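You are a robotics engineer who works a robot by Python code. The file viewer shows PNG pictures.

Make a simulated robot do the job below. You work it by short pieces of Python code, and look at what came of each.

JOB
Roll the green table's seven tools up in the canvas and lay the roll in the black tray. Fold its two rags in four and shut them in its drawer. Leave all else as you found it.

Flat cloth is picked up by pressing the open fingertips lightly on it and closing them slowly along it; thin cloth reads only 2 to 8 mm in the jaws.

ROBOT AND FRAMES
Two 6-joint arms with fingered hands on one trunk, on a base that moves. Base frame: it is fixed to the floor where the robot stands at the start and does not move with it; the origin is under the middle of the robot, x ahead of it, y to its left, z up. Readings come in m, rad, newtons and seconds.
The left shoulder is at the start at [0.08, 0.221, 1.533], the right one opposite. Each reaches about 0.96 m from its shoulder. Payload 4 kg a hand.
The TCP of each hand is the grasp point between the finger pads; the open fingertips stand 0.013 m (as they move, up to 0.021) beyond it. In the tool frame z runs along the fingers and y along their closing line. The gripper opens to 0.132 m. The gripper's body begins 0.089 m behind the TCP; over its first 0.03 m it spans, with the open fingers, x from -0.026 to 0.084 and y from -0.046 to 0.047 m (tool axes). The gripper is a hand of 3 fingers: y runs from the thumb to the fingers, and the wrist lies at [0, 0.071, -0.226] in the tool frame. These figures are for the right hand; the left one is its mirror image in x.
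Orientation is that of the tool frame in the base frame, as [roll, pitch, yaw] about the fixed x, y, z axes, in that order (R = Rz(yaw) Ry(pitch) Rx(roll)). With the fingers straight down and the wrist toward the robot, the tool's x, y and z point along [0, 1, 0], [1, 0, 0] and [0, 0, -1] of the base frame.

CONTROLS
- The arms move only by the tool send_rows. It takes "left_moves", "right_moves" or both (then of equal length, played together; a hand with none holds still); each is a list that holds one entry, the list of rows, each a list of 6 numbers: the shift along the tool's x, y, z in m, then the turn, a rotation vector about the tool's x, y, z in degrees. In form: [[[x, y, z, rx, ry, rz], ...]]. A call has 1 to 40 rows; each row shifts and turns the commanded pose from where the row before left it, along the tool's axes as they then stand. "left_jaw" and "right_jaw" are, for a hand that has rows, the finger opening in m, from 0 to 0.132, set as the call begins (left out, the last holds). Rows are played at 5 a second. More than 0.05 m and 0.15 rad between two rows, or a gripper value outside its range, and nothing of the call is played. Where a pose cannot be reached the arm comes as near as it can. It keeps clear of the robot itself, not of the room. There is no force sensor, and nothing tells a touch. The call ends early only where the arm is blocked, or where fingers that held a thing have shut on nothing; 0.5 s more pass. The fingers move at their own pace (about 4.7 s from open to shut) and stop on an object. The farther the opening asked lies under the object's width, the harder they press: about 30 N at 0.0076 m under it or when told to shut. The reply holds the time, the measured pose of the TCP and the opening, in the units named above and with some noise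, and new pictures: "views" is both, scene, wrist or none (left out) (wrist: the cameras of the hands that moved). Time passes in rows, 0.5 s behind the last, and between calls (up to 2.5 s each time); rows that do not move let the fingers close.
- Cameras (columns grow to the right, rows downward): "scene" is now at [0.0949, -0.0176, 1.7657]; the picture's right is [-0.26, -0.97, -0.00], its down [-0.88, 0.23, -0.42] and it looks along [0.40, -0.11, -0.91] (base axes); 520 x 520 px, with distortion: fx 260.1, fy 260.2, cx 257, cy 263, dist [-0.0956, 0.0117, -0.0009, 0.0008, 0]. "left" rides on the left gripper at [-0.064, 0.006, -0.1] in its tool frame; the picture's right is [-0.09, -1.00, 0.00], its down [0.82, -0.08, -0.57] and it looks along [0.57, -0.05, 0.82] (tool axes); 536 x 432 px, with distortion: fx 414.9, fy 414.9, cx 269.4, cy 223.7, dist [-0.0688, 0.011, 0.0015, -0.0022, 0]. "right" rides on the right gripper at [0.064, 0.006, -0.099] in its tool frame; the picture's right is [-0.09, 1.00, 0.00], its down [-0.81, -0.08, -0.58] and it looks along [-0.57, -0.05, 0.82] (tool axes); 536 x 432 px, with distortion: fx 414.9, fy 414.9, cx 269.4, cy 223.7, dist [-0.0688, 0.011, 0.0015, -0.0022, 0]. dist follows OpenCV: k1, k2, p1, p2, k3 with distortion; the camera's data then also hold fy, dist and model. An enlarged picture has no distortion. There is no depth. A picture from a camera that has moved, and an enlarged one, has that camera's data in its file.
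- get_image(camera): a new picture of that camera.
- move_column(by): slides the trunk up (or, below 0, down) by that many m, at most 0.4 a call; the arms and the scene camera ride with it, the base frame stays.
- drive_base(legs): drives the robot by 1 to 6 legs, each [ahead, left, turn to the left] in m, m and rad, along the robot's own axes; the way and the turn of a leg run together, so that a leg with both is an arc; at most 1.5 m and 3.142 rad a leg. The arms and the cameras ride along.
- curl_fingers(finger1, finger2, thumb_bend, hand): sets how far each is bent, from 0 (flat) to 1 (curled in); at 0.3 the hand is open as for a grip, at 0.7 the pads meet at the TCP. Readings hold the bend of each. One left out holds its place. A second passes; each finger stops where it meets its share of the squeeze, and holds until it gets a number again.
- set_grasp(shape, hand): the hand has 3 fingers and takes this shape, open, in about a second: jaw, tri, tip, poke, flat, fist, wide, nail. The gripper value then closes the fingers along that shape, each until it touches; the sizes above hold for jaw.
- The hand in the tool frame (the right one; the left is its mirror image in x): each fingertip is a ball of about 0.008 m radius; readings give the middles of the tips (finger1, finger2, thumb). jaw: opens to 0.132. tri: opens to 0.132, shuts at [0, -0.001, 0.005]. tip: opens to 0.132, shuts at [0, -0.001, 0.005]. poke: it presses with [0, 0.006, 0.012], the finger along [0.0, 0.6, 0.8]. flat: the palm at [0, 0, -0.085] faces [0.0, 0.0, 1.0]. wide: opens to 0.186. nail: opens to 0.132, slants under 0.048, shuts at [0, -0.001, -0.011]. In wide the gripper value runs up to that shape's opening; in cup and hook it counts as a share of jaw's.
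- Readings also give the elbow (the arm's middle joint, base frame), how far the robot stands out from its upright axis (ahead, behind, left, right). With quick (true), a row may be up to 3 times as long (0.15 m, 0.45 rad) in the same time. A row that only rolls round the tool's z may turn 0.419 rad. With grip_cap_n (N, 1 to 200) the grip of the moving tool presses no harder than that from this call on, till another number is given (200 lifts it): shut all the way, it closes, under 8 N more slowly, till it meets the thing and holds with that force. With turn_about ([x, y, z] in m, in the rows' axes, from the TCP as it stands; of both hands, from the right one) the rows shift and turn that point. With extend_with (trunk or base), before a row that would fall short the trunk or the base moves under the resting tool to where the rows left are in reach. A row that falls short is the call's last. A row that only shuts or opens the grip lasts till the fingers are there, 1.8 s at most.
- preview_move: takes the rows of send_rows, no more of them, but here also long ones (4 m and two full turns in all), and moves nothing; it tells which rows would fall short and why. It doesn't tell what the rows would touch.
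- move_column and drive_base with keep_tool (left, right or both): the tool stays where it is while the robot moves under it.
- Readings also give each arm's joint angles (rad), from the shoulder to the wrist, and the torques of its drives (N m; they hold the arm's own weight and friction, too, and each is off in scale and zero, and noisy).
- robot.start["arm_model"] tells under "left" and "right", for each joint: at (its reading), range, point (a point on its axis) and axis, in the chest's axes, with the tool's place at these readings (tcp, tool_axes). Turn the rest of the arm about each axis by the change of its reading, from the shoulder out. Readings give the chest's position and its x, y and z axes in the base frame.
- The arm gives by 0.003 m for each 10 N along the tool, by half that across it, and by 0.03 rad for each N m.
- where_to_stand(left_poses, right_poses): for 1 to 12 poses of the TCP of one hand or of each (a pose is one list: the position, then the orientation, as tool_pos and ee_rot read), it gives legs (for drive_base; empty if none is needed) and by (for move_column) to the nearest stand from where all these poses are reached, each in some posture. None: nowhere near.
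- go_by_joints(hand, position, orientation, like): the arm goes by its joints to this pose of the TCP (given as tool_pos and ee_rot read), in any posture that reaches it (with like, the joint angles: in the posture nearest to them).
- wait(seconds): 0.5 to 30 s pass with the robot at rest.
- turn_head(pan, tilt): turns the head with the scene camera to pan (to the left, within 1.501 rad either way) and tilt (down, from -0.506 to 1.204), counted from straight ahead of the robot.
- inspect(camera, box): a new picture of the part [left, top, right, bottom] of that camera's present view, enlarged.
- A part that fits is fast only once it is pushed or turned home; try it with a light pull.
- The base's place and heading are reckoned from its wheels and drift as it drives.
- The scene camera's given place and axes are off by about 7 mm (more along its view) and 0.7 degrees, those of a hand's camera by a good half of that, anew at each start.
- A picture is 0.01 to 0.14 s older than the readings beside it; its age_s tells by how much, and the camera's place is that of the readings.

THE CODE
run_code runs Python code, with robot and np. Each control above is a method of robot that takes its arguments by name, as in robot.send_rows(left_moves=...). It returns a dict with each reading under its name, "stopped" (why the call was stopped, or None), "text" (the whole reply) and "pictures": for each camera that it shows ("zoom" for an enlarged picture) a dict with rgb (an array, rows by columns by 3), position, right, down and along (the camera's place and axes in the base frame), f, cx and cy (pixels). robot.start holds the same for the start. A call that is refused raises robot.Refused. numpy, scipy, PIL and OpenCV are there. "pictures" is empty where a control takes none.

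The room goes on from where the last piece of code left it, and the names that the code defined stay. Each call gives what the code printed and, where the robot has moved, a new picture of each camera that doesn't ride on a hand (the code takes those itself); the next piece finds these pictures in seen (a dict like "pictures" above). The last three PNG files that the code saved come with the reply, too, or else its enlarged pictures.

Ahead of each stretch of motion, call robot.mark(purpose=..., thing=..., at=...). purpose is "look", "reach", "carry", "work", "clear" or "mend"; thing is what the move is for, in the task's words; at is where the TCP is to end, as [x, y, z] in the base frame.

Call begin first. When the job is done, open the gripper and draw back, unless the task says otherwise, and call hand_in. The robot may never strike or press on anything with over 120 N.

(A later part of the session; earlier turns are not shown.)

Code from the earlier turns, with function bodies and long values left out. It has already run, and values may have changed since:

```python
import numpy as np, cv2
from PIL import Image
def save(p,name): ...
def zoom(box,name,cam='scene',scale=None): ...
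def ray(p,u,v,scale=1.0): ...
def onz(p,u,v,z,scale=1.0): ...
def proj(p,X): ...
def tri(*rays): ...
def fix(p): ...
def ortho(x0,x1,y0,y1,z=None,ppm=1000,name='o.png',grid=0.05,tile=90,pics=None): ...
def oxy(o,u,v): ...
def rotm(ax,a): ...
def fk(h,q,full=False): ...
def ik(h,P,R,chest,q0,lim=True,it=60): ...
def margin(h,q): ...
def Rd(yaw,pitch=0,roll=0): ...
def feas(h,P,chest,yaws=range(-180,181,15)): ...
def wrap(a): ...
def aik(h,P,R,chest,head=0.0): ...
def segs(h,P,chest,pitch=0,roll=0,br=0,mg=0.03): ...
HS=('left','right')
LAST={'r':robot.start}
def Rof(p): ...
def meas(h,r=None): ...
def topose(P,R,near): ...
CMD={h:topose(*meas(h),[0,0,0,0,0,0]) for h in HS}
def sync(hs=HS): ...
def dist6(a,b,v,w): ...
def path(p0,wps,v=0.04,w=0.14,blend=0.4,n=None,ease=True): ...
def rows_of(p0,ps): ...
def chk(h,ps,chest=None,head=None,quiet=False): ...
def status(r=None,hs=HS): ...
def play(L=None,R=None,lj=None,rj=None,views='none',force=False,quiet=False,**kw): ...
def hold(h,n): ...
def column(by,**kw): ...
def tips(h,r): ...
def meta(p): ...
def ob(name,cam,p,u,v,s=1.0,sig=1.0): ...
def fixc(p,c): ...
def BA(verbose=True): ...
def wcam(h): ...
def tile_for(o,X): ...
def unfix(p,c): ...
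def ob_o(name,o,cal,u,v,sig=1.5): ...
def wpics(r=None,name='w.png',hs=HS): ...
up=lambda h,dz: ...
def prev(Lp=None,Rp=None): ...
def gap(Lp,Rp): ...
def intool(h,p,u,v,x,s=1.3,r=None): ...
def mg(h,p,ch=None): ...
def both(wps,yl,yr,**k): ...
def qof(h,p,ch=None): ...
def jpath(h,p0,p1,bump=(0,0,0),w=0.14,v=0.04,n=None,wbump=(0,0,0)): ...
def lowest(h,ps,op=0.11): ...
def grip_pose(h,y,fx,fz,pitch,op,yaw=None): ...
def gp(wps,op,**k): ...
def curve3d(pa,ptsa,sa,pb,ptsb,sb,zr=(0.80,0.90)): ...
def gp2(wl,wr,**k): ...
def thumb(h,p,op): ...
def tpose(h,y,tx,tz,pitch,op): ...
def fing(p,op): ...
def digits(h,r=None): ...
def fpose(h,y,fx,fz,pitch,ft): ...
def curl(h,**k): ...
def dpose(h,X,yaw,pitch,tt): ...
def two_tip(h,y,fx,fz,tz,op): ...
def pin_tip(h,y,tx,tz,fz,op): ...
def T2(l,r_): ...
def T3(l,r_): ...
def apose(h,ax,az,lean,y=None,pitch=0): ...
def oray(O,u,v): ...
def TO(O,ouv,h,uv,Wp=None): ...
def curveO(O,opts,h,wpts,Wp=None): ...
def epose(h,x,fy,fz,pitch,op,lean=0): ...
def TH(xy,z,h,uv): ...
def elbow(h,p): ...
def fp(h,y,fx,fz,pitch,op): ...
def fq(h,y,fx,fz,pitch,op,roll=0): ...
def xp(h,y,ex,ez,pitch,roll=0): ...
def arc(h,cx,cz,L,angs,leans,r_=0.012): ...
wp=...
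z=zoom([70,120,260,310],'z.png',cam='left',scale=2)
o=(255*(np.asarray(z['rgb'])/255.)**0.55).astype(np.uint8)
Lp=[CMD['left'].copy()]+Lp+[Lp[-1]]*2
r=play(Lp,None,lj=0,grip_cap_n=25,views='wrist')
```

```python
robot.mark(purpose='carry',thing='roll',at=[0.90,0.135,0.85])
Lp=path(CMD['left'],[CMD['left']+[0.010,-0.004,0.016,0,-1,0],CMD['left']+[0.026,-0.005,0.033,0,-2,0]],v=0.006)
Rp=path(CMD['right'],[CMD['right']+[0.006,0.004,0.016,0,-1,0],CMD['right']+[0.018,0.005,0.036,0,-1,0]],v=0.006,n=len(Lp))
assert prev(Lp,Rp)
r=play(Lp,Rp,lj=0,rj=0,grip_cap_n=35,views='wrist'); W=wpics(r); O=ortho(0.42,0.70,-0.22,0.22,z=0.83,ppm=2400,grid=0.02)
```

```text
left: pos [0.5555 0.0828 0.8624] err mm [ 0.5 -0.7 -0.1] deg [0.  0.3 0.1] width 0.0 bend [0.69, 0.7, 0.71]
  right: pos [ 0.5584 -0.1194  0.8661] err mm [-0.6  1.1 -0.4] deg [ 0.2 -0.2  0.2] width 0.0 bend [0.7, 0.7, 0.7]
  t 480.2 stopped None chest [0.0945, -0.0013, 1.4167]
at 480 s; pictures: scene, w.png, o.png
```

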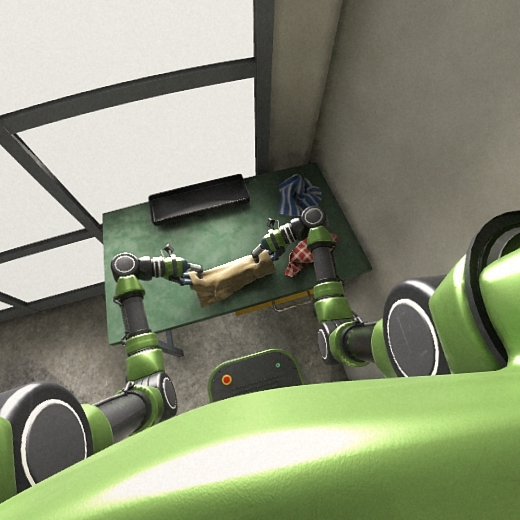

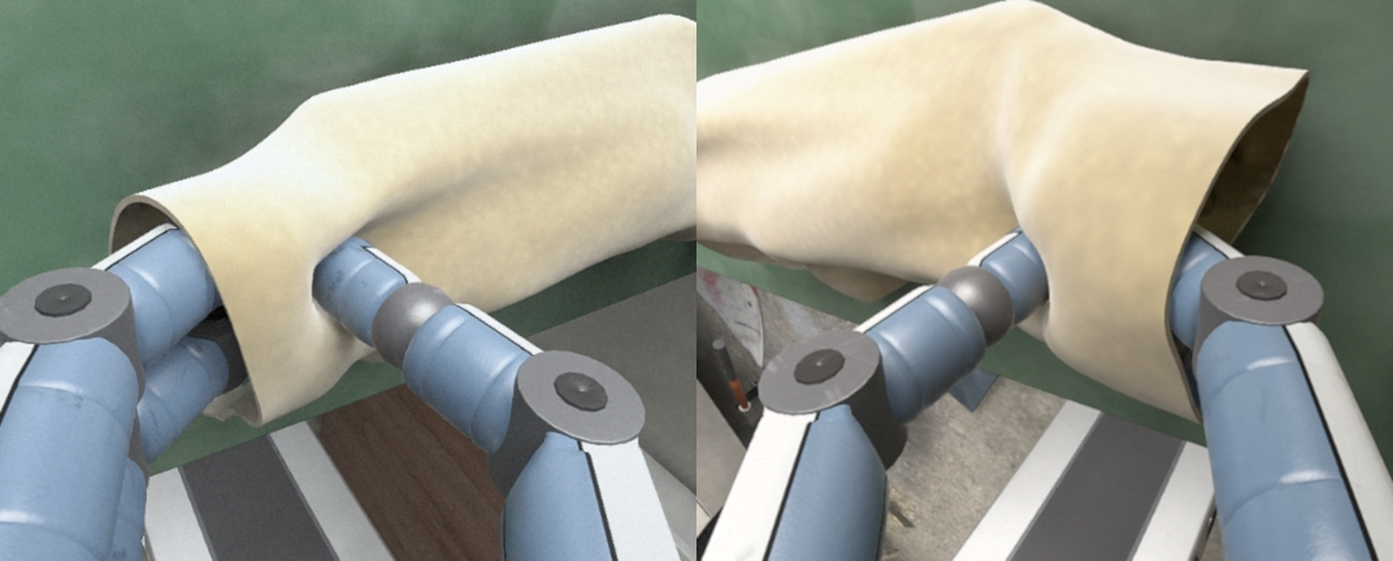

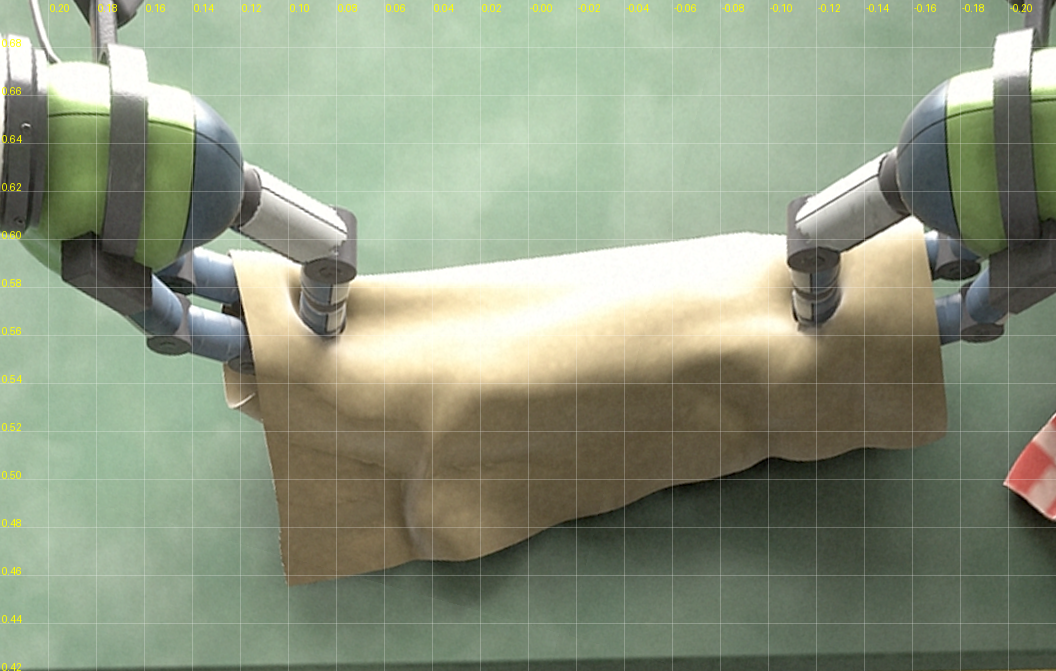

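```python
Lp=path(CMD['left'],[(0.585,0.088,0.882,90,28,-3),(0.62,0.10,0.888,90,27,-6)],v=0.009)
Rp=path(CMD['right'],[(0.586,-0.115,0.887,-90,28,3),(0.62,-0.103,0.893,-90,27,6)],v=0.009,n=len(Lp))
assert prev(Lp,Rp)
r=play(Lp,Rp,views='wrist'); W=wpics(r); O=ortho(0.46,0.74,-0.22,0.22,z=0.84,ppm=2400,grid=0.02)
```

```text
left: pos [0.6205 0.0992 0.888 ] err mm [ 0.5 -0.8  0. ] deg [-0.4  0.3 -0. ] width 0.0 bend [0.69, 0.7, 0.71]
  right: pos [ 0.6197 -0.1017  0.8926] err mm [-0.3  1.3 -0.4] deg [0.2 0.1 0.2] width 0.0 bend [0.7, 0.7, 0.7]
  t 482.8 stopped None chest [0.0949, -0.0011, 1.4167]
at 483 s; pictures: scene, w.png, o.png
```

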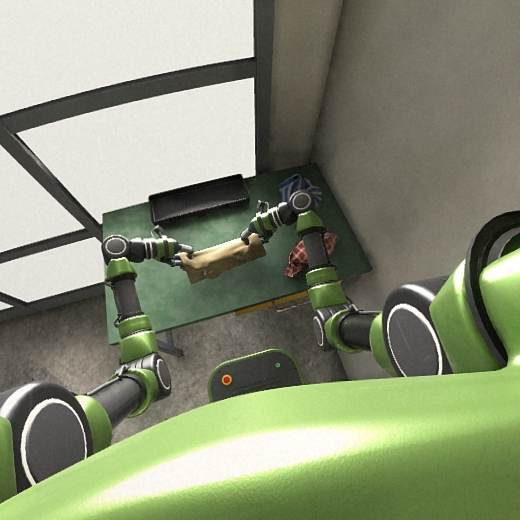

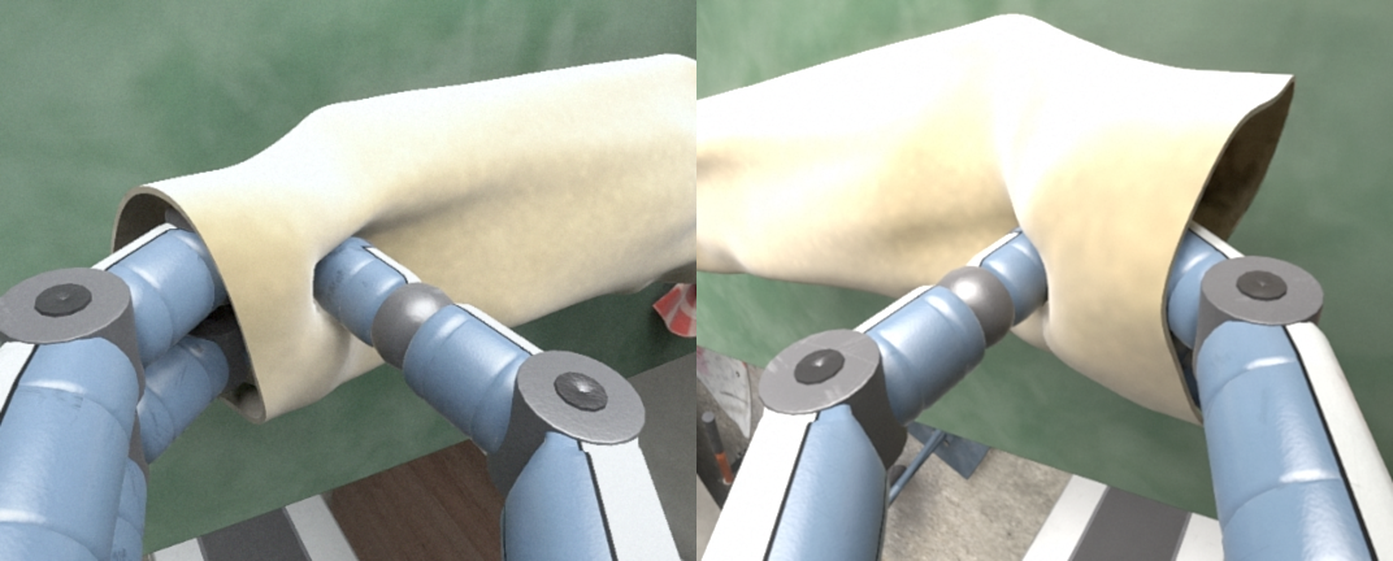

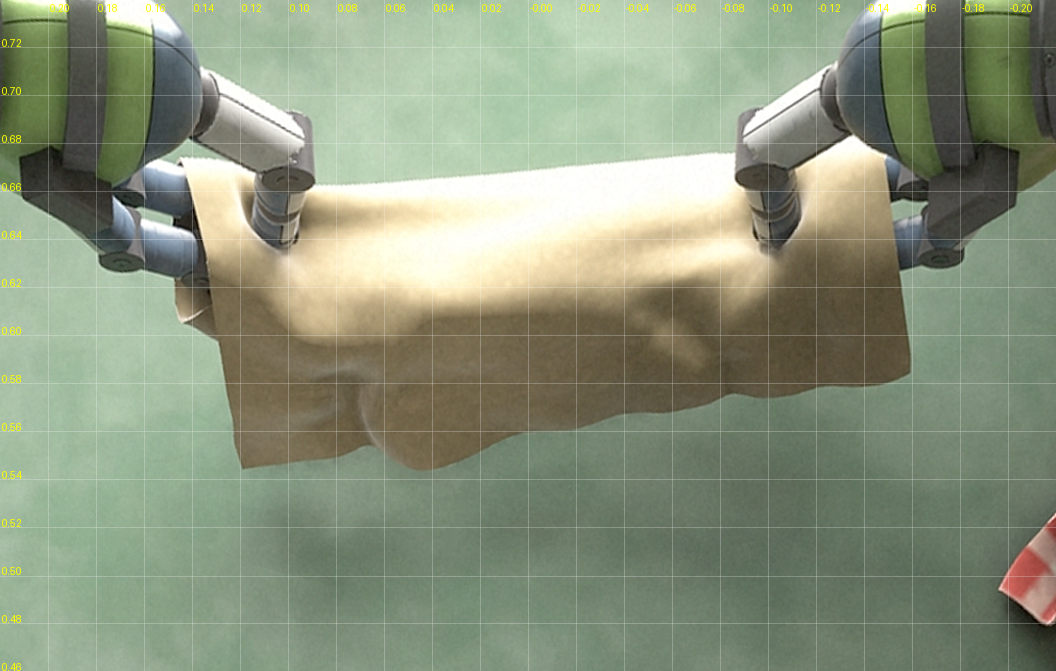

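```python
ch=np.array(LAST['r']['chest position'])
T=[(0.78,0.93,25,12),(0.94,0.935,24,30),(0.94,0.89,24,32),(0.90,0.87,24,38),(0.885,0.85,24,42)]
for bx in (0.22,0.25):
  for dz in (0,-0.05,0.04):
    c=np.array([bx+0.003,0,ch[2]+dz])
    print(bx,dz,[(mg('left',np.array([x,0.139,z,90,p,-l]),c),mg('right',np.array([x,-0.064,z,-90,p,l]),c)) for x,z,p,l in T])
def hand_balls(h,p,op=0.0):
    sx=-1 if h=='left' else 1; a=op/2
    B=[[s*.012,a+.008,.005,.008] for s in (1,-1)]+[[s*.012,a*.85+.024,-.011,.012] for s in (1,-1)]+[[s*.012,a*.6+.04,-.036,.013] for s in (1,-1)]+[[s*.012,a*.3+.04,-.07,.013] for s in (1,-1)]
    B+=[[0,-a-.009,.004,.008],[0,-a*.85-.024,-.011,.011],[0,-a*.6-.042,-.036,.013],[0,0,-.12,.047],[sx*.068,.006,-.105,.024],[0,.03,-.175,.045],[0,.071,-.226,.065]]
    B=np.array(B); return B[:,:3]@Rof(np.array(p,float)).T+np.array(p[:3]),B[:,3]
for x,z,p,l in T[1:]:
    X,R_=hand_balls('left',(x,0.139,z,90,p,-l)); print((x,z),'xmax %.3f'%(X[:,0]+R_).max(),'rim gap %.3f'%(np.hypot(X[:,0]-0.851,X[:,2]-0.833)-R_).min())
```

```text
0.22 0 [(0.34, 0.49), (0.69, 0.81), (0.76, 0.89), (0.83, 0.98), (0.9, 1.06)]
0.22 -0.05 [(0.29, 0.42), (0.63, 0.75), (0.71, 0.83), (0.79, 0.93), (0.86, 1.01)]
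0.22 0.04 [(0.39, 0.54), (0.73, 0.86), (0.81, 0.93), (0.87, 1.02), (0.92, 1.08)]
0.25 0 [(0.32, 0.48), (0.66, 0.79), (0.74, 0.88), (0.82, 0.98), (0.88, 1.06)]
0.25 -0.05 [(0.27, 0.42), (0.61, 0.73), (0.68, 0.82), (0.77, 0.92), (0.84, 1.01)]
0.25 0.04 [(0.37, 0.53), (0.71, 0.84), (0.78, 0.92), (0.85, 1.01), (0.91, 1.08)]
(0.94, 0.935) xmax 0.970 rim gap 0.108
(0.94, 0.89) xmax 0.966 rim gap 0.074
(0.9, 0.87) xmax 0.921 rim gap 0.031
(0.885, 0.85) xmax 0.905 rim gap 0.005
at 483 s; pictures: none, as the robot has not moved
```

```python
Lp=path(CMD['left'],[(0.655,0.138,0.928,90,26,-16)],v=0.012); Rp=path(CMD['right'],[(0.655,-0.065,0.932,-90,26,16)],v=0.012,n=len(Lp))
assert prev(Lp,Rp); r=play(Lp,Rp,quiet=True)
rel={h:CMD[h].copy() for h in HS}; b0=np.array(r['robot x, y, heading'])
r=robot.drive_base(legs=[[0.14,0,0]]); LAST['r']=r; print(r['stopped'],r['robot x, y, heading'])
r=robot.wait(seconds=0.5); LAST['r']=r; b1=np.array(r['robot x, y, heading'])
def carry(p,b0,b1):
    d=b1[2]-b0[2]; q=p.copy(); c,s=np.cos(d),np.sin(d); v=p[:2]-b0[:2]; q[:2]=b1[:2]+[c*v[0]-s*v[1],s*v[0]+c*v[1]]; q[3]+=np.degrees(d); return q
for h in HS: CMD[h]=carry(rel[h],b0,b1)
status(); W=wpics(); O=ortho(0.68,1.04,-0.24,0.30,z=0.833,ppm=2000,grid=0.02)
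```

```text
None [0.2309, -0.002, -0.002]
  left: pos [0.7959 0.1357 0.9279] err mm [ 0.7 -2.4 -0.1] deg [-0.2  0.3  0.2] width 0.0 bend [0.69, 0.7, 0.71]
  right: pos [ 0.7936 -0.0648  0.9314] err mm [-1.   0.1 -0.6] deg [0.  0.  0.2] width 0.0 bend [0.7, 0.7, 0.7]
  t 487.9 stopped None chest [0.2349, -0.0017, 1.4167]
at 489 s; pictures: scene, w.png, o.png
```

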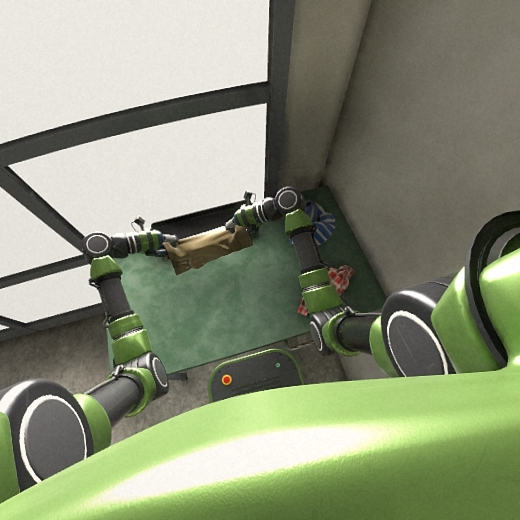

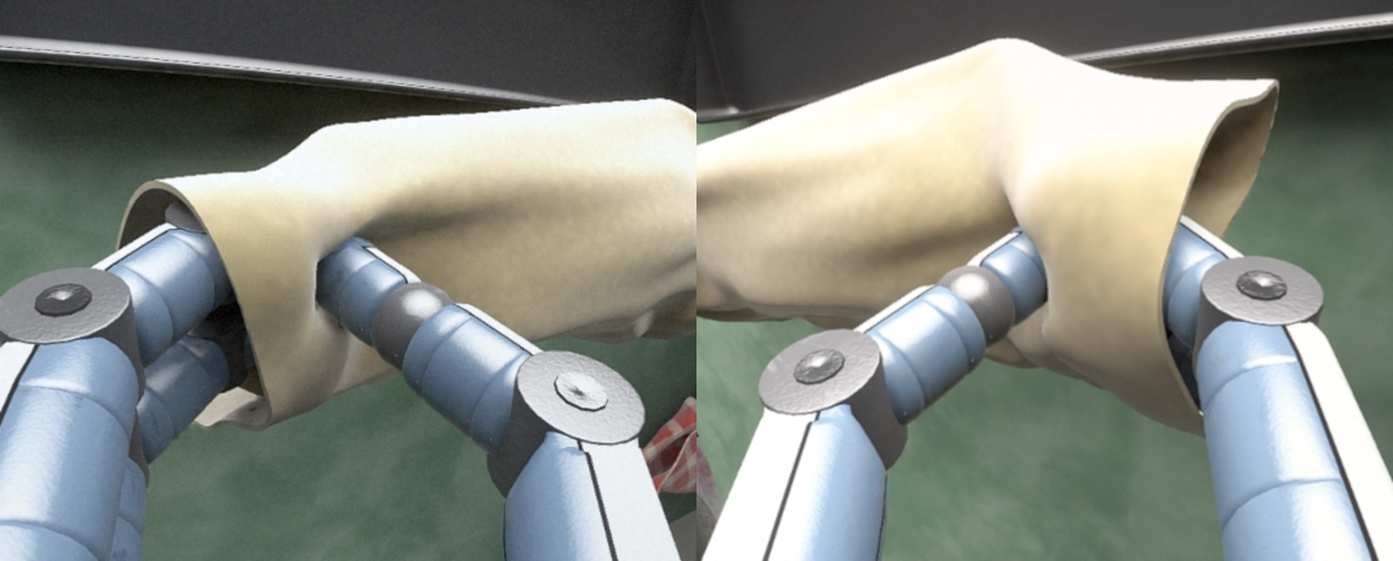

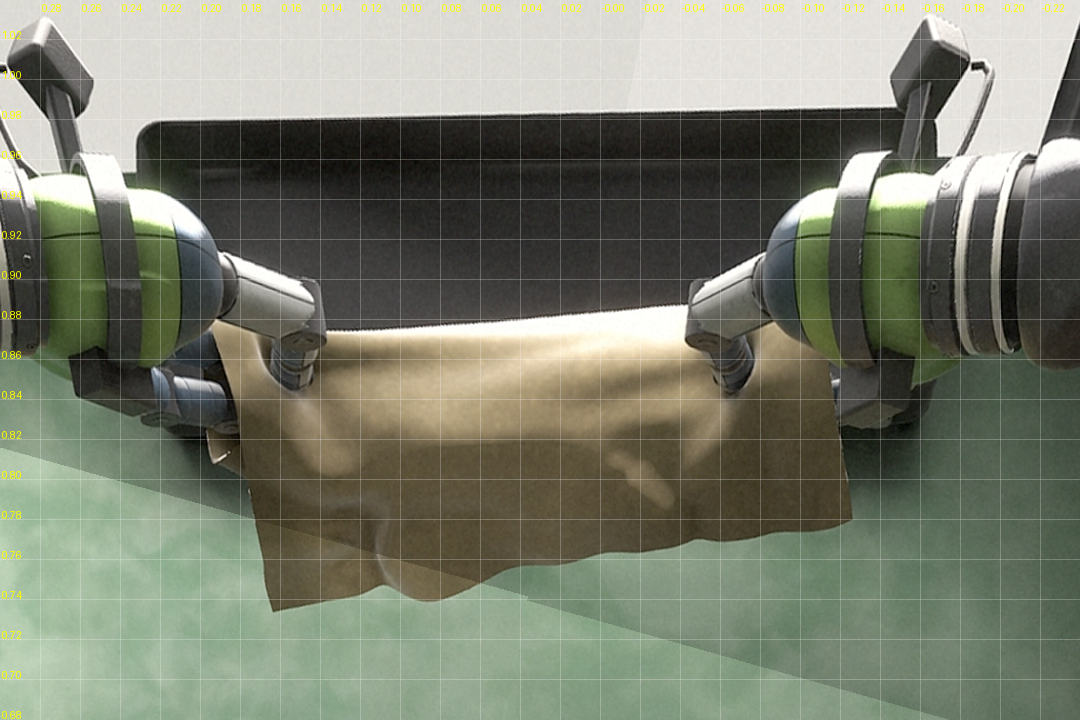

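```python
O=ortho(0.68,1.04,-0.24,0.30,z=0.833,ppm=2000,grid=0.02); W=wpics()
zl=zoom([90,130,300,340],'zl.png',cam='left',scale=1); zr=zoom([200,200,420,350],'zr.png',cam='right',scale=1)
a=[(255*(np.asarray(z_['rgb'])/255.)**0.6).astype(np.uint8) for z_ in (zl,zr)]; print(a[0].shape,a[1].shape)
H=max(x.shape[0] for x in a); im=np.hstack([np.pad(x,((0,H-x.shape[0]),(0,0),(0,0))) for x in a]); Image.fromarray(im).resize((int(im.shape[1]*1.3),int(H*1.3)),Image.LANCZOS).save('z.png')
print(TO(O,(273,611),'left',(195,424)))
for uv in [(273,611),(420,601),(560,565),(700,540),(851,519)]:
    C,d=oray(O,*uv); print(uv,[np.round((C+d*(z_-C[2])/d[2])[:2],3).tolist() for z_ in (0.82,0.84,0.86,0.88)])
```

```text
(434, 536, 3) (434, 536, 3)
(array([0.7205, 0.1558, 0.8626]), array([0.0013, 0.0013]))
(273, 611) [[0.741, 0.166], [0.731, 0.162], [0.721, 0.158], [0.712, 0.153]]
(420, 601) [[0.746, 0.092], [0.736, 0.089], [0.726, 0.087], [0.716, 0.084]]
(560, 565) [[0.764, 0.021], [0.754, 0.02], [0.744, 0.019], [0.733, 0.018]]
(700, 540) [[0.777, -0.051], [0.766, -0.05], [0.756, -0.049], [0.745, -0.048]]
(851, 519) [[0.788, -0.127], [0.777, -0.125], [0.766, -0.122], [0.755, -0.119]]
at 489 s; pictures: zl.png, zr.png, z.png
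```

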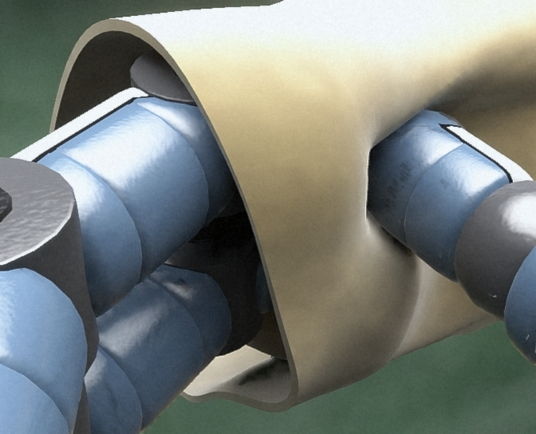

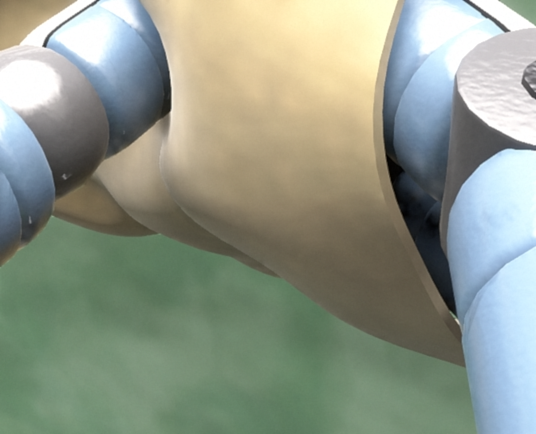

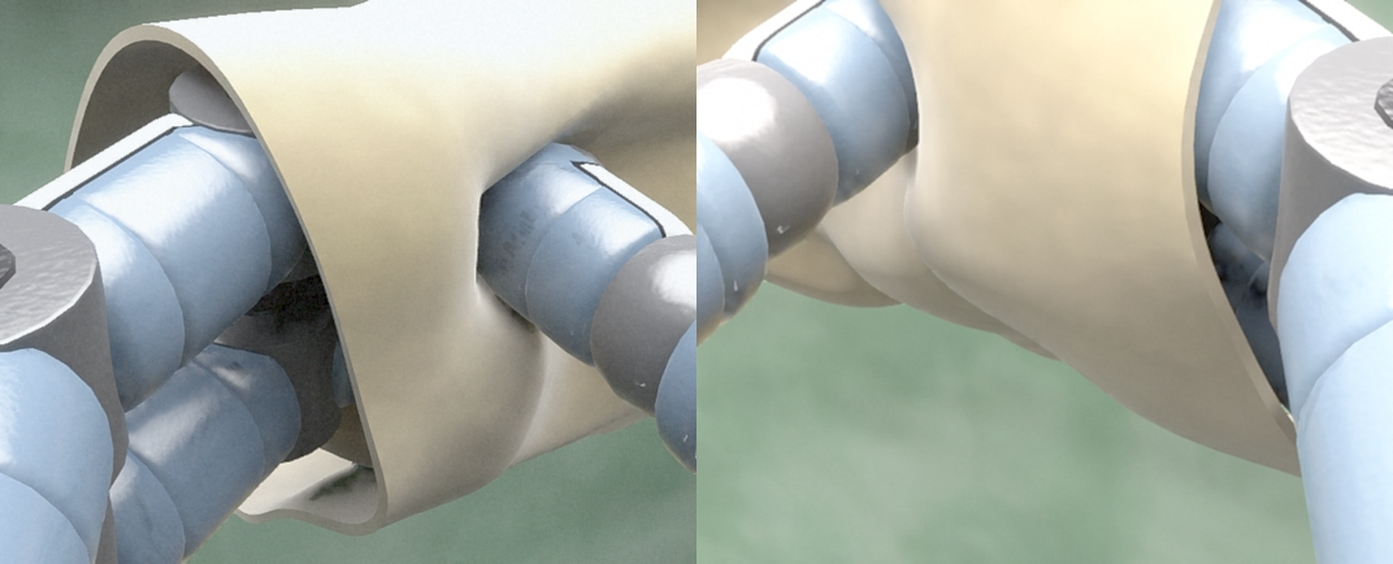

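```python
for h,pts in (('left',[(150,180),(250,172),(325,126),(450,112),(660,99)]),('right',[(700,124),(850,92),(1010,39),(1150,78),(1275,80)])):
    print(h,np.round(W[h]['position'],3))
    for z_ in (0.87,0.89,0.905): print('  ',z_,[np.round(onz(W[h],u-(697 if h=='right' else 0),v,z_,1.3)[:2],3).tolist() for u,v in pts])
print('near rim outer',[np.round(onz(W['left'],u,v,0.833,1.3)[:2],3).tolist() for u,v in [(5,57),(250,77),(500,100)]],[np.round(onz(W['right'],u-697,v,0.833,1.3)[:2],3).tolist() for u,v in [(1100,62),(1250,42),(1385,27)]])
print('near rim inner',[np.round(onz(W['left'],u,v,0.833,1.3)[:2],3).tolist() for u,v in [(5,36),(250,62),(500,93)]])
for uv in [(340,331),(500,321),(680,306)]:
    C,d=oray(O,*uv); print(uv,[np.round((C+d*(z_-C[2])/d[2])[:2],3).tolist() for z_ in (0.89,0.90,0.91,0.92)])
print([np.round(LAST['r'][h+'_joint torques'],2) for h in HS])
```

```text
left [0.833 0.191 1.029]
   0.87 [[0.808, 0.168], [0.811, 0.139], [0.826, 0.116], [0.834, 0.068], [0.85, -0.051]]
   0.89 [[0.811, 0.171], [0.814, 0.146], [0.827, 0.125], [0.834, 0.083], [0.848, -0.021]]
   0.905 [[0.814, 0.173], [0.816, 0.151], [0.828, 0.132], [0.834, 0.095], [0.847, 0.002]]
right [ 0.829 -0.123  1.034]
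   0.87 [[0.837, 0.156], [0.841, 0.049], [0.851, -0.027], [0.834, -0.073], [0.831, -0.108]]
   0.89 [[0.836, 0.122], [0.84, 0.028], [0.848, -0.038], [0.834, -0.079], [0.831, -0.11]]
   0.905 [[0.835, 0.097], [0.839, 0.012], [0.846, -0.047], [0.833, -0.084], [0.831, -0.111]]
near rim outer [[0.839, 0.204], [0.839, 0.129], [0.842, 0.012]] [[0.843, -0.043], [0.844, -0.097], [0.845, -0.136]]
near rim inner [[0.844, 0.204], [0.844, 0.129], [0.845, 0.012]]
(340, 331) [[0.837, 0.12], [0.83, 0.118], [0.824, 0.116], [0.817, 0.115]]
(500, 321) [[0.842, 0.045], [0.835, 0.045], [0.828, 0.044], [0.822, 0.043]]
(680, 306) [[0.849, -0.038], [0.842, -0.038], [0.835, -0.038], [0.828, -0.038]]
[array([ 1.71, 11.65,  0.04,  7.82,  0.86,  0.47, -0.02]), array([ 0.4 ,  9.24,  0.07,  6.59,  0.97,  0.53, -0.15])]
at 489 s; pictures: none, as the robot has not moved
```

```python
robot.mark(purpose='carry',thing='roll',at=[0.90,0.138,0.85])
Lp=path(CMD['left'],[(0.87,0.138,0.936,90,25,-30),(0.930,0.138,0.928,90,24,-42,0.014)],v=0.018); Rp=path(CMD['right'],[(0.862,-0.0645,0.936,-90,25,30),(0.914,-0.064,0.928,-90,24,42,0.014)],v=0.018,n=len(Lp))
assert prev(Lp,Rp); r=play(Lp,Rp,views='wrist'); W=wpics(r); O=ortho(0.74,1.06,-0.24,0.30,z=0.833,ppm=2000,grid=0.02)
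```

```text
left: pos [0.9301 0.1349 0.9262] err mm [ 0.1 -3.1 -1.8] deg [-0.   0.7 -0. ] width 0.0 bend [0.69, 0.7, 0.71]
  right: pos [ 0.9138 -0.0631  0.9272] err mm [-0.2  0.9 -0.8] deg [0.  0.2 0.2] width 0.0 bend [0.7, 0.7, 0.7]
  t 491.3 stopped None chest [0.236, -0.0016, 1.4167]
at 492 s; pictures: scene, w.png, o.png
```

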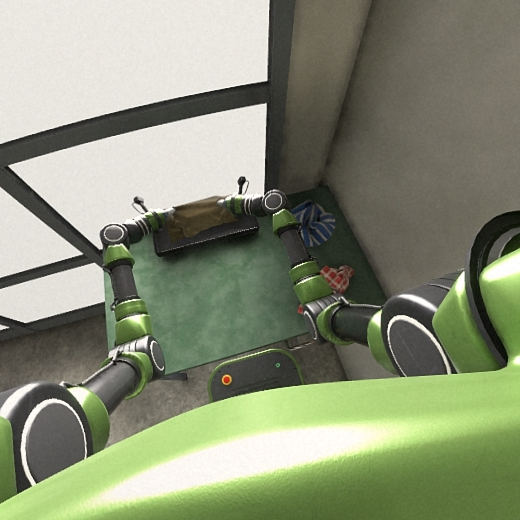

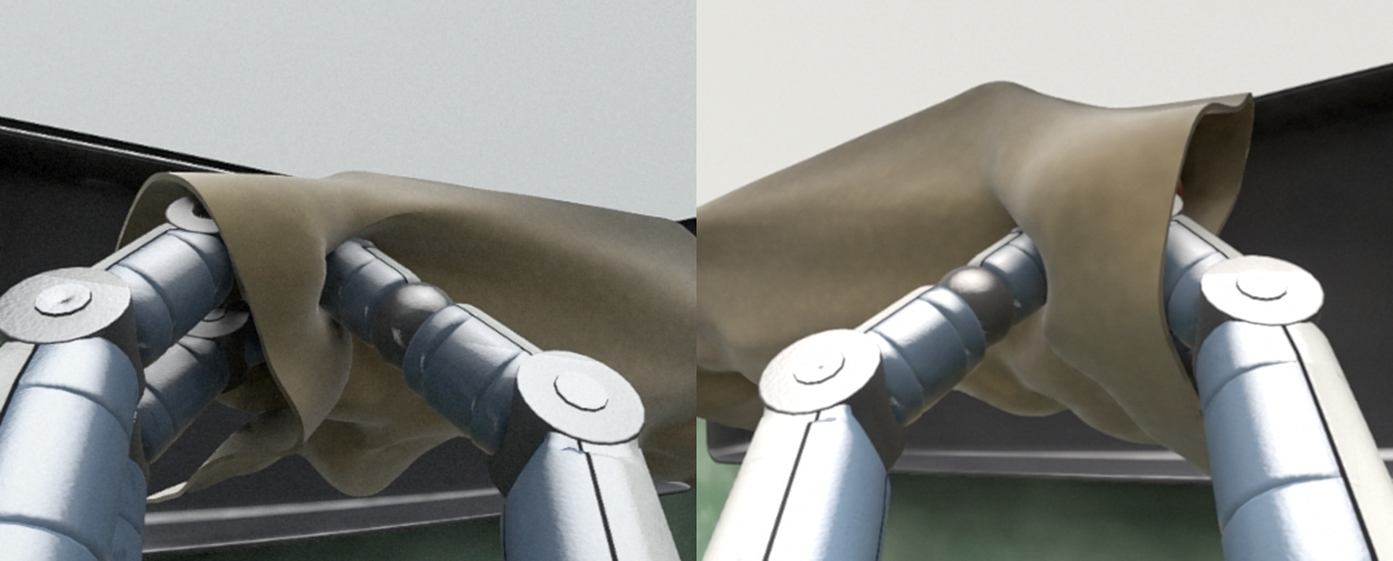

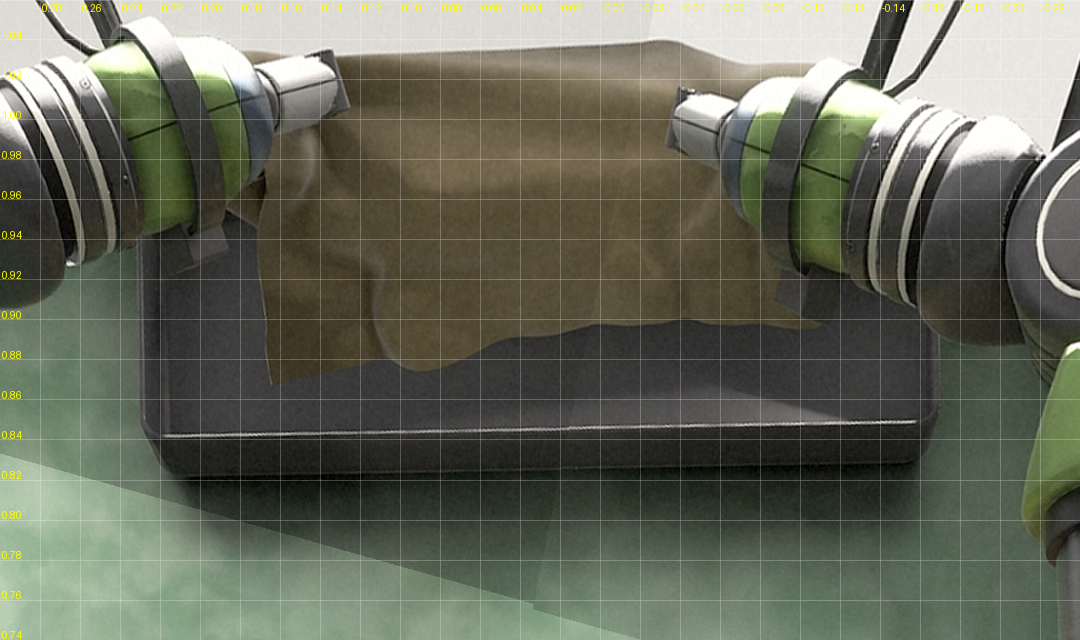

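```python
O=ortho(0.74,1.06,-0.24,0.30,z=0.833,ppm=2000,grid=0.02); W=wpics()
print('corner',TO(O,(271,384),'left',(148,498)))
print(curveO(O,[(300,377),(350,366),(385,358),(420,371),(460,360),(500,341)],'left',[(148,498),(180,499),(240,478),(300,452),(330,480),(360,494),(390,482),(430,452),(465,436)]))
def curve2(O,opts,h,wpts,z0=0.80,z1=0.93):
    B=np.array(wpts,float)-[697 if h=='right' else 0,0]; B=np.concatenate([np.linspace(B[i],B[i+1],40) for i in range(len(B)-1)]); out=[]
    for u,v in opts:
        C,d=oray(O,u,v); zs=np.linspace(z0,z1,261); X=C+np.outer((zs-C[2])/d[2],d); uv=(proj(W[h],X)+.5)*1.3-.5
        dd=np.linalg.norm(uv[:,None]-B[None],axis=2).min(1); i=dd.argmin(); out.append(np.r_[X[i],dd[i]])
    return np.round(out,4)
print(curve2(O,[(420,371),(500,341),(560,333),(620,326),(690,319),(750,324),(825,325)],'right',[(950,392),(990,406),(1030,415),(1068,408),(1090,430),(1130,442),(1165,446),(1210,476)]))
print('rim top L',[[np.round(onz(W['left'],u,v,z_,1.3)[:2],3).tolist() for u,v in [(150,553),(490,515)]] for z_ in (0.825,0.83,0.835)])
print('rim top R',[[np.round(onz(W['right'],u-697,v,z_,1.3)[:2],3).tolist() for u,v in [(895,474),(1205,480)]] for z_ in (0.825,0.83,0.835)])
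print('foot L',[np.round(onz(W['left'],u,v,0.805,1.3)[:2],3).tolist() for u,v in [(150,518),(490,487)]])
print('far rim',[np.round(onz(W['left'],u,v,0.833,1.3)[:2],3).tolist() for u,v in [(5,118),(280,175)]],[np.round(onz(W['right'],u-697,v,0.833,1.3)[:2],3).tolist() for u,v in [(1260,96),(1388,64)]])
z=zoom([100,330,400,431],'z.png',cam='left',scale=2)
o=(255*(np.asarray(z['rgb'])/255.)**0.55).astype(np.uint8); Image.fromarray(o).resize((o.shape[1]*2,o.shape[0]*2),Image.LANCZOS).save('z.png')
```

```text
corner (array([0.8607, 0.1608, 0.8449]), array([0.0012, 0.0012]))
[[0.862  0.1471 0.8475 0.4576]
 [0.8691 0.1229 0.845  0.6855]
 [0.875  0.1061 0.842  0.818 ]
 [0.8623 0.0876 0.8515 0.1918]
 [0.8671 0.068  0.8525 0.1488]
 [0.877  0.0485 0.8515 0.2886]]
[[ 0.8962  0.0943  0.8    56.9196]
 [ 0.8888  0.0499  0.834  30.6985]
 [ 0.8802  0.0191  0.8525  0.6111]
 [ 0.8754 -0.0103  0.8645  0.6866]
 [ 0.8737 -0.0437  0.872   0.5826]
 [ 0.8661 -0.0717  0.8795  0.4498]
 [ 0.8581 -0.1059  0.8905 68.3977]]
rim top L [[[0.836, 0.154], [0.838, -0.007]], [[0.838, 0.155], [0.84, -0.002]], [[0.84, 0.156], [0.842, 0.003]]]
rim top R [[[0.839, 0.08], [0.843, -0.074]], [[0.84, 0.075], [0.844, -0.075]], [[0.842, 0.07], [0.846, -0.076]]]
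foot L [[0.842, 0.152], [0.846, -0.024]]
far rim [[0.981, 0.217], [0.982, 0.121]] [[0.983, -0.109], [0.984, -0.152]]
at 492 s; pictures: o.png, w.png, z.png
```

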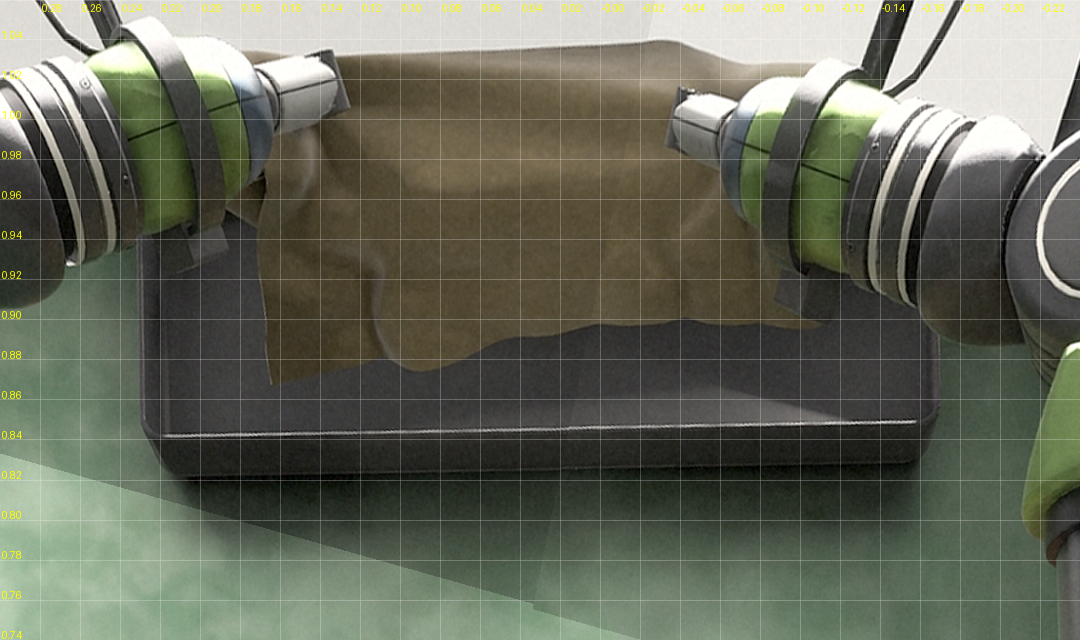

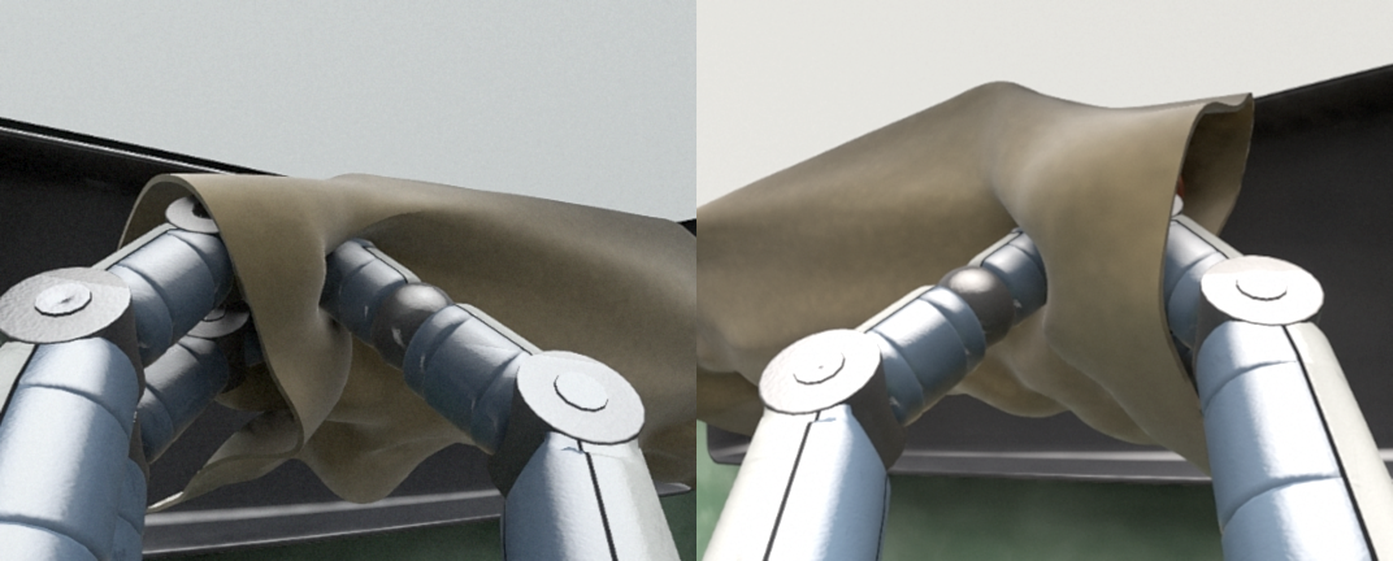

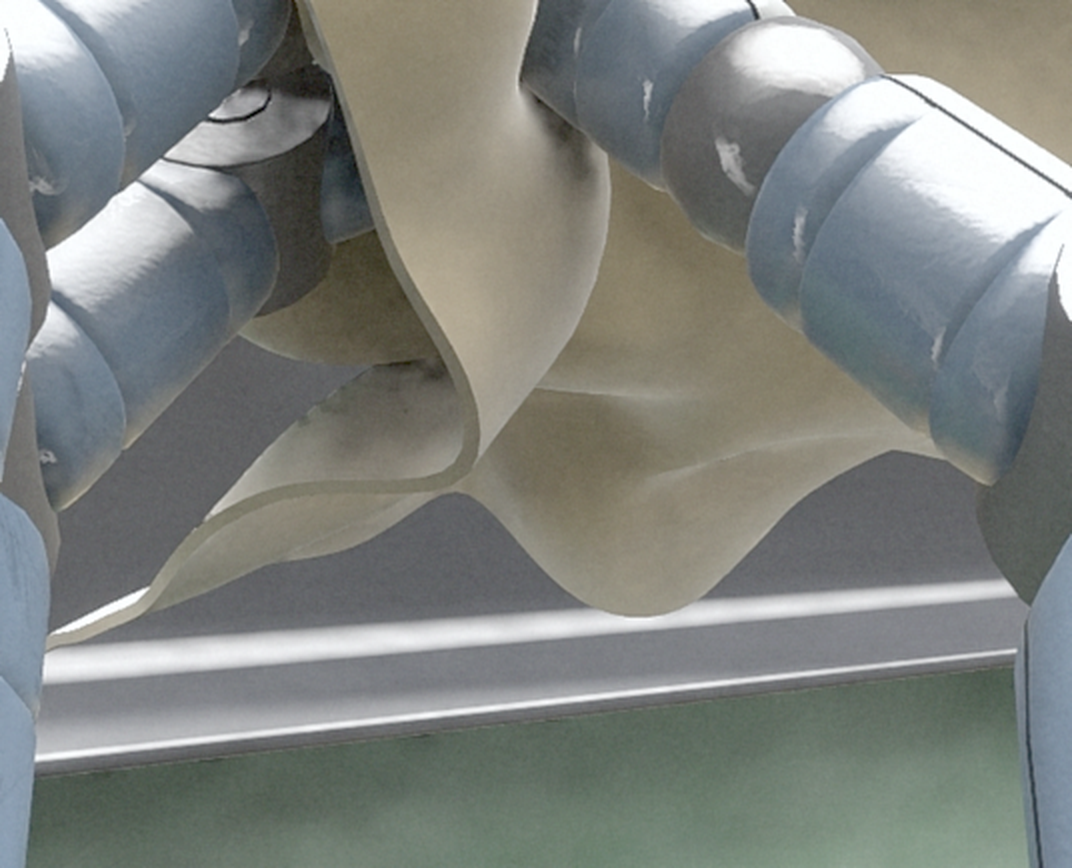

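```python
wl=[(0.926,0.137,0.897,90,24,-42),(0.903,0.137,0.900,90,24,-42),(0.887,0.137,0.900,90,24,-42),(0.876,0.137,0.891,90,24,-42)]
wr=[(0.910,-0.064,0.877,-90,24,42),(0.890,-0.064,0.875,-90,24,42),(0.875,-0.064,0.877,-90,24,42),(0.865,-0.064,0.886,-90,24,42)]
Rp=[];Lp=[];a,b=CMD['left'],CMD['right']
for l_,r_,n in zip(wl,wr,(6,3,3,3)):
    for t in np.arange(1,n+1)/n: Lp.append(a+(np.array(l_)-a)*t); Rp.append(b+(np.array(r_)-b)*t)
    a,b=np.array(l_,float),np.array(r_,float)
for h,P in (('left',Lp),('right',Rp)):
    print(min((np.hypot(X[:,0]-0.843,X[:,2]-0.832)-R_).min() for X,R_ in (hand_balls(h,p) for p in P)))
assert prev(Lp,Rp); r=play(Lp,Rp,views='wrist'); W=wpics(r); O=ortho(0.74,1.06,-0.24,0.30,z=0.833,ppm=2000,grid=0.02)
```

```text
0.04012577242464427
0.026707491129753087
  left: pos [0.8764 0.1338 0.8903] err mm [ 0.4 -3.2 -0.7] deg [-0.2  0.3 -0.1] width 0.0 bend [0.69, 0.7, 0.71]
  right: pos [ 0.8646 -0.0634  0.8856] err mm [-0.4  0.6 -0.4] deg [0.  0.1 0.2] width 0.0 bend [0.7, 0.7, 0.7]
  t 495.4 stopped None chest [0.235, -0.0017, 1.4167]
at 495 s; pictures: scene, w.png, o.png
```

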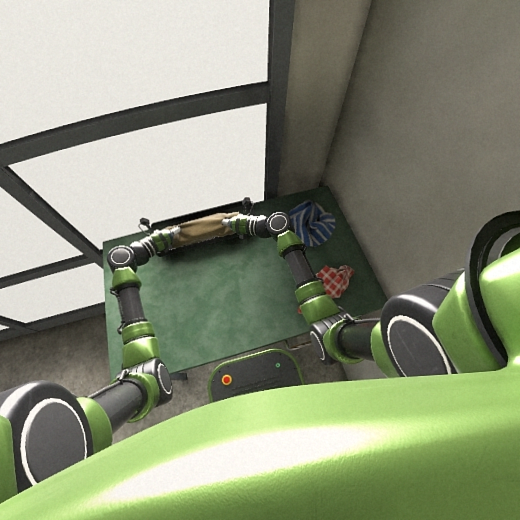

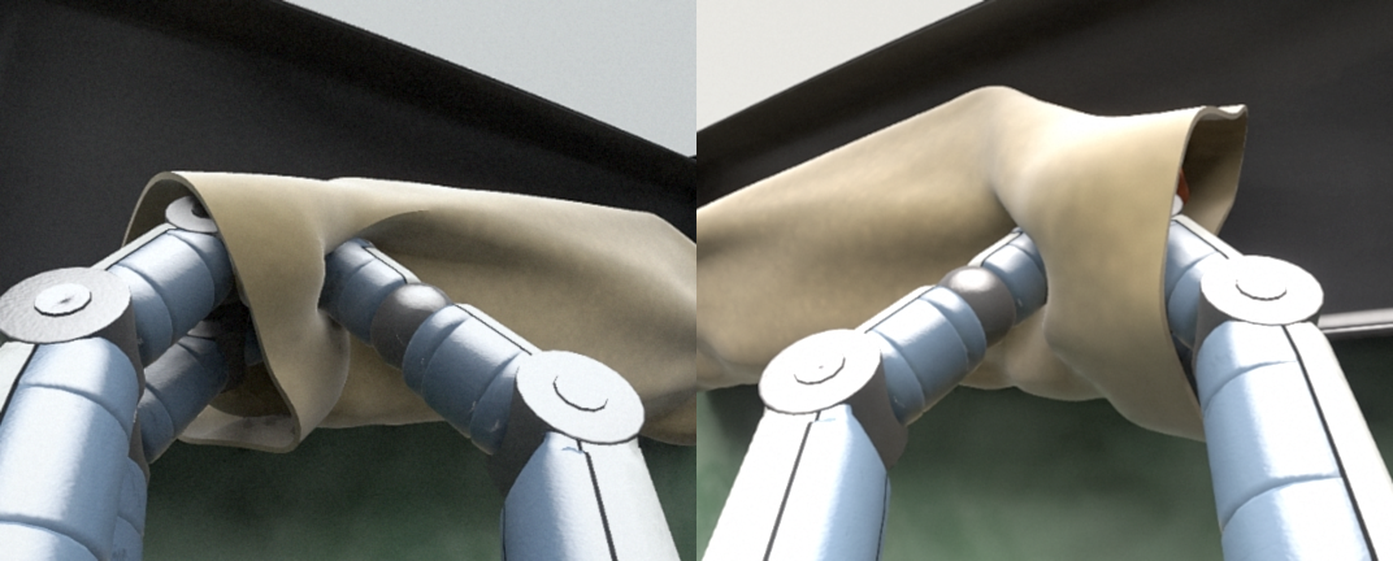

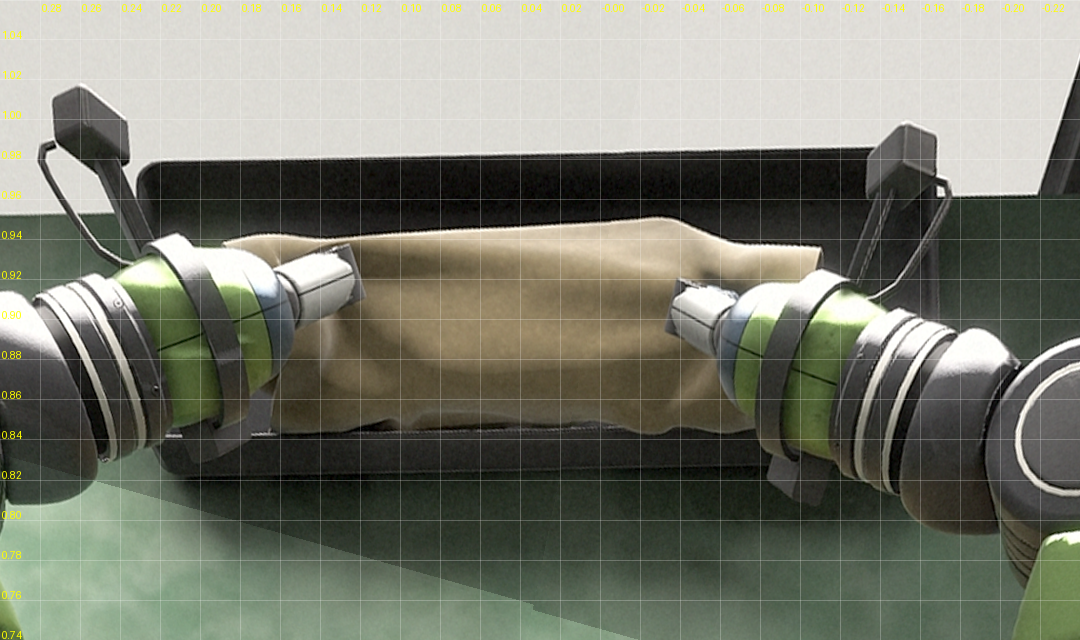

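```python
O2=ortho(0.81,0.90,-0.14,0.20,z=0.833,ppm=4200,grid=0.02,tile=44,name='o2.png')
im=np.asarray(Image.open('o2.png')); Image.fromarray((255*(im/255.)**0.7).astype(np.uint8)).save('o2.png')
z=zoom([180,230,420,380],'z.png',cam='right',scale=2)
o=(255*(np.asarray(z['rgb'])/255.)**0.55).astype(np.uint8); Image.fromarray(o).resize((o.shape[1]*2,o.shape[0]*2),Image.LANCZOS).save('z.png')
z=zoom([100,240,330,380],'z2.png',cam='left',scale=2)
o=(255*(np.asarray(z['rgb'])/255.)**0.55).astype(np.uint8); Image.fromarray(o).resize((o.shape[1]*2,o.shape[0]*2),Image.LANCZOS).save('z2.png')
```

```text
at 495 s; pictures: o2.png, z.png, z2.png
```

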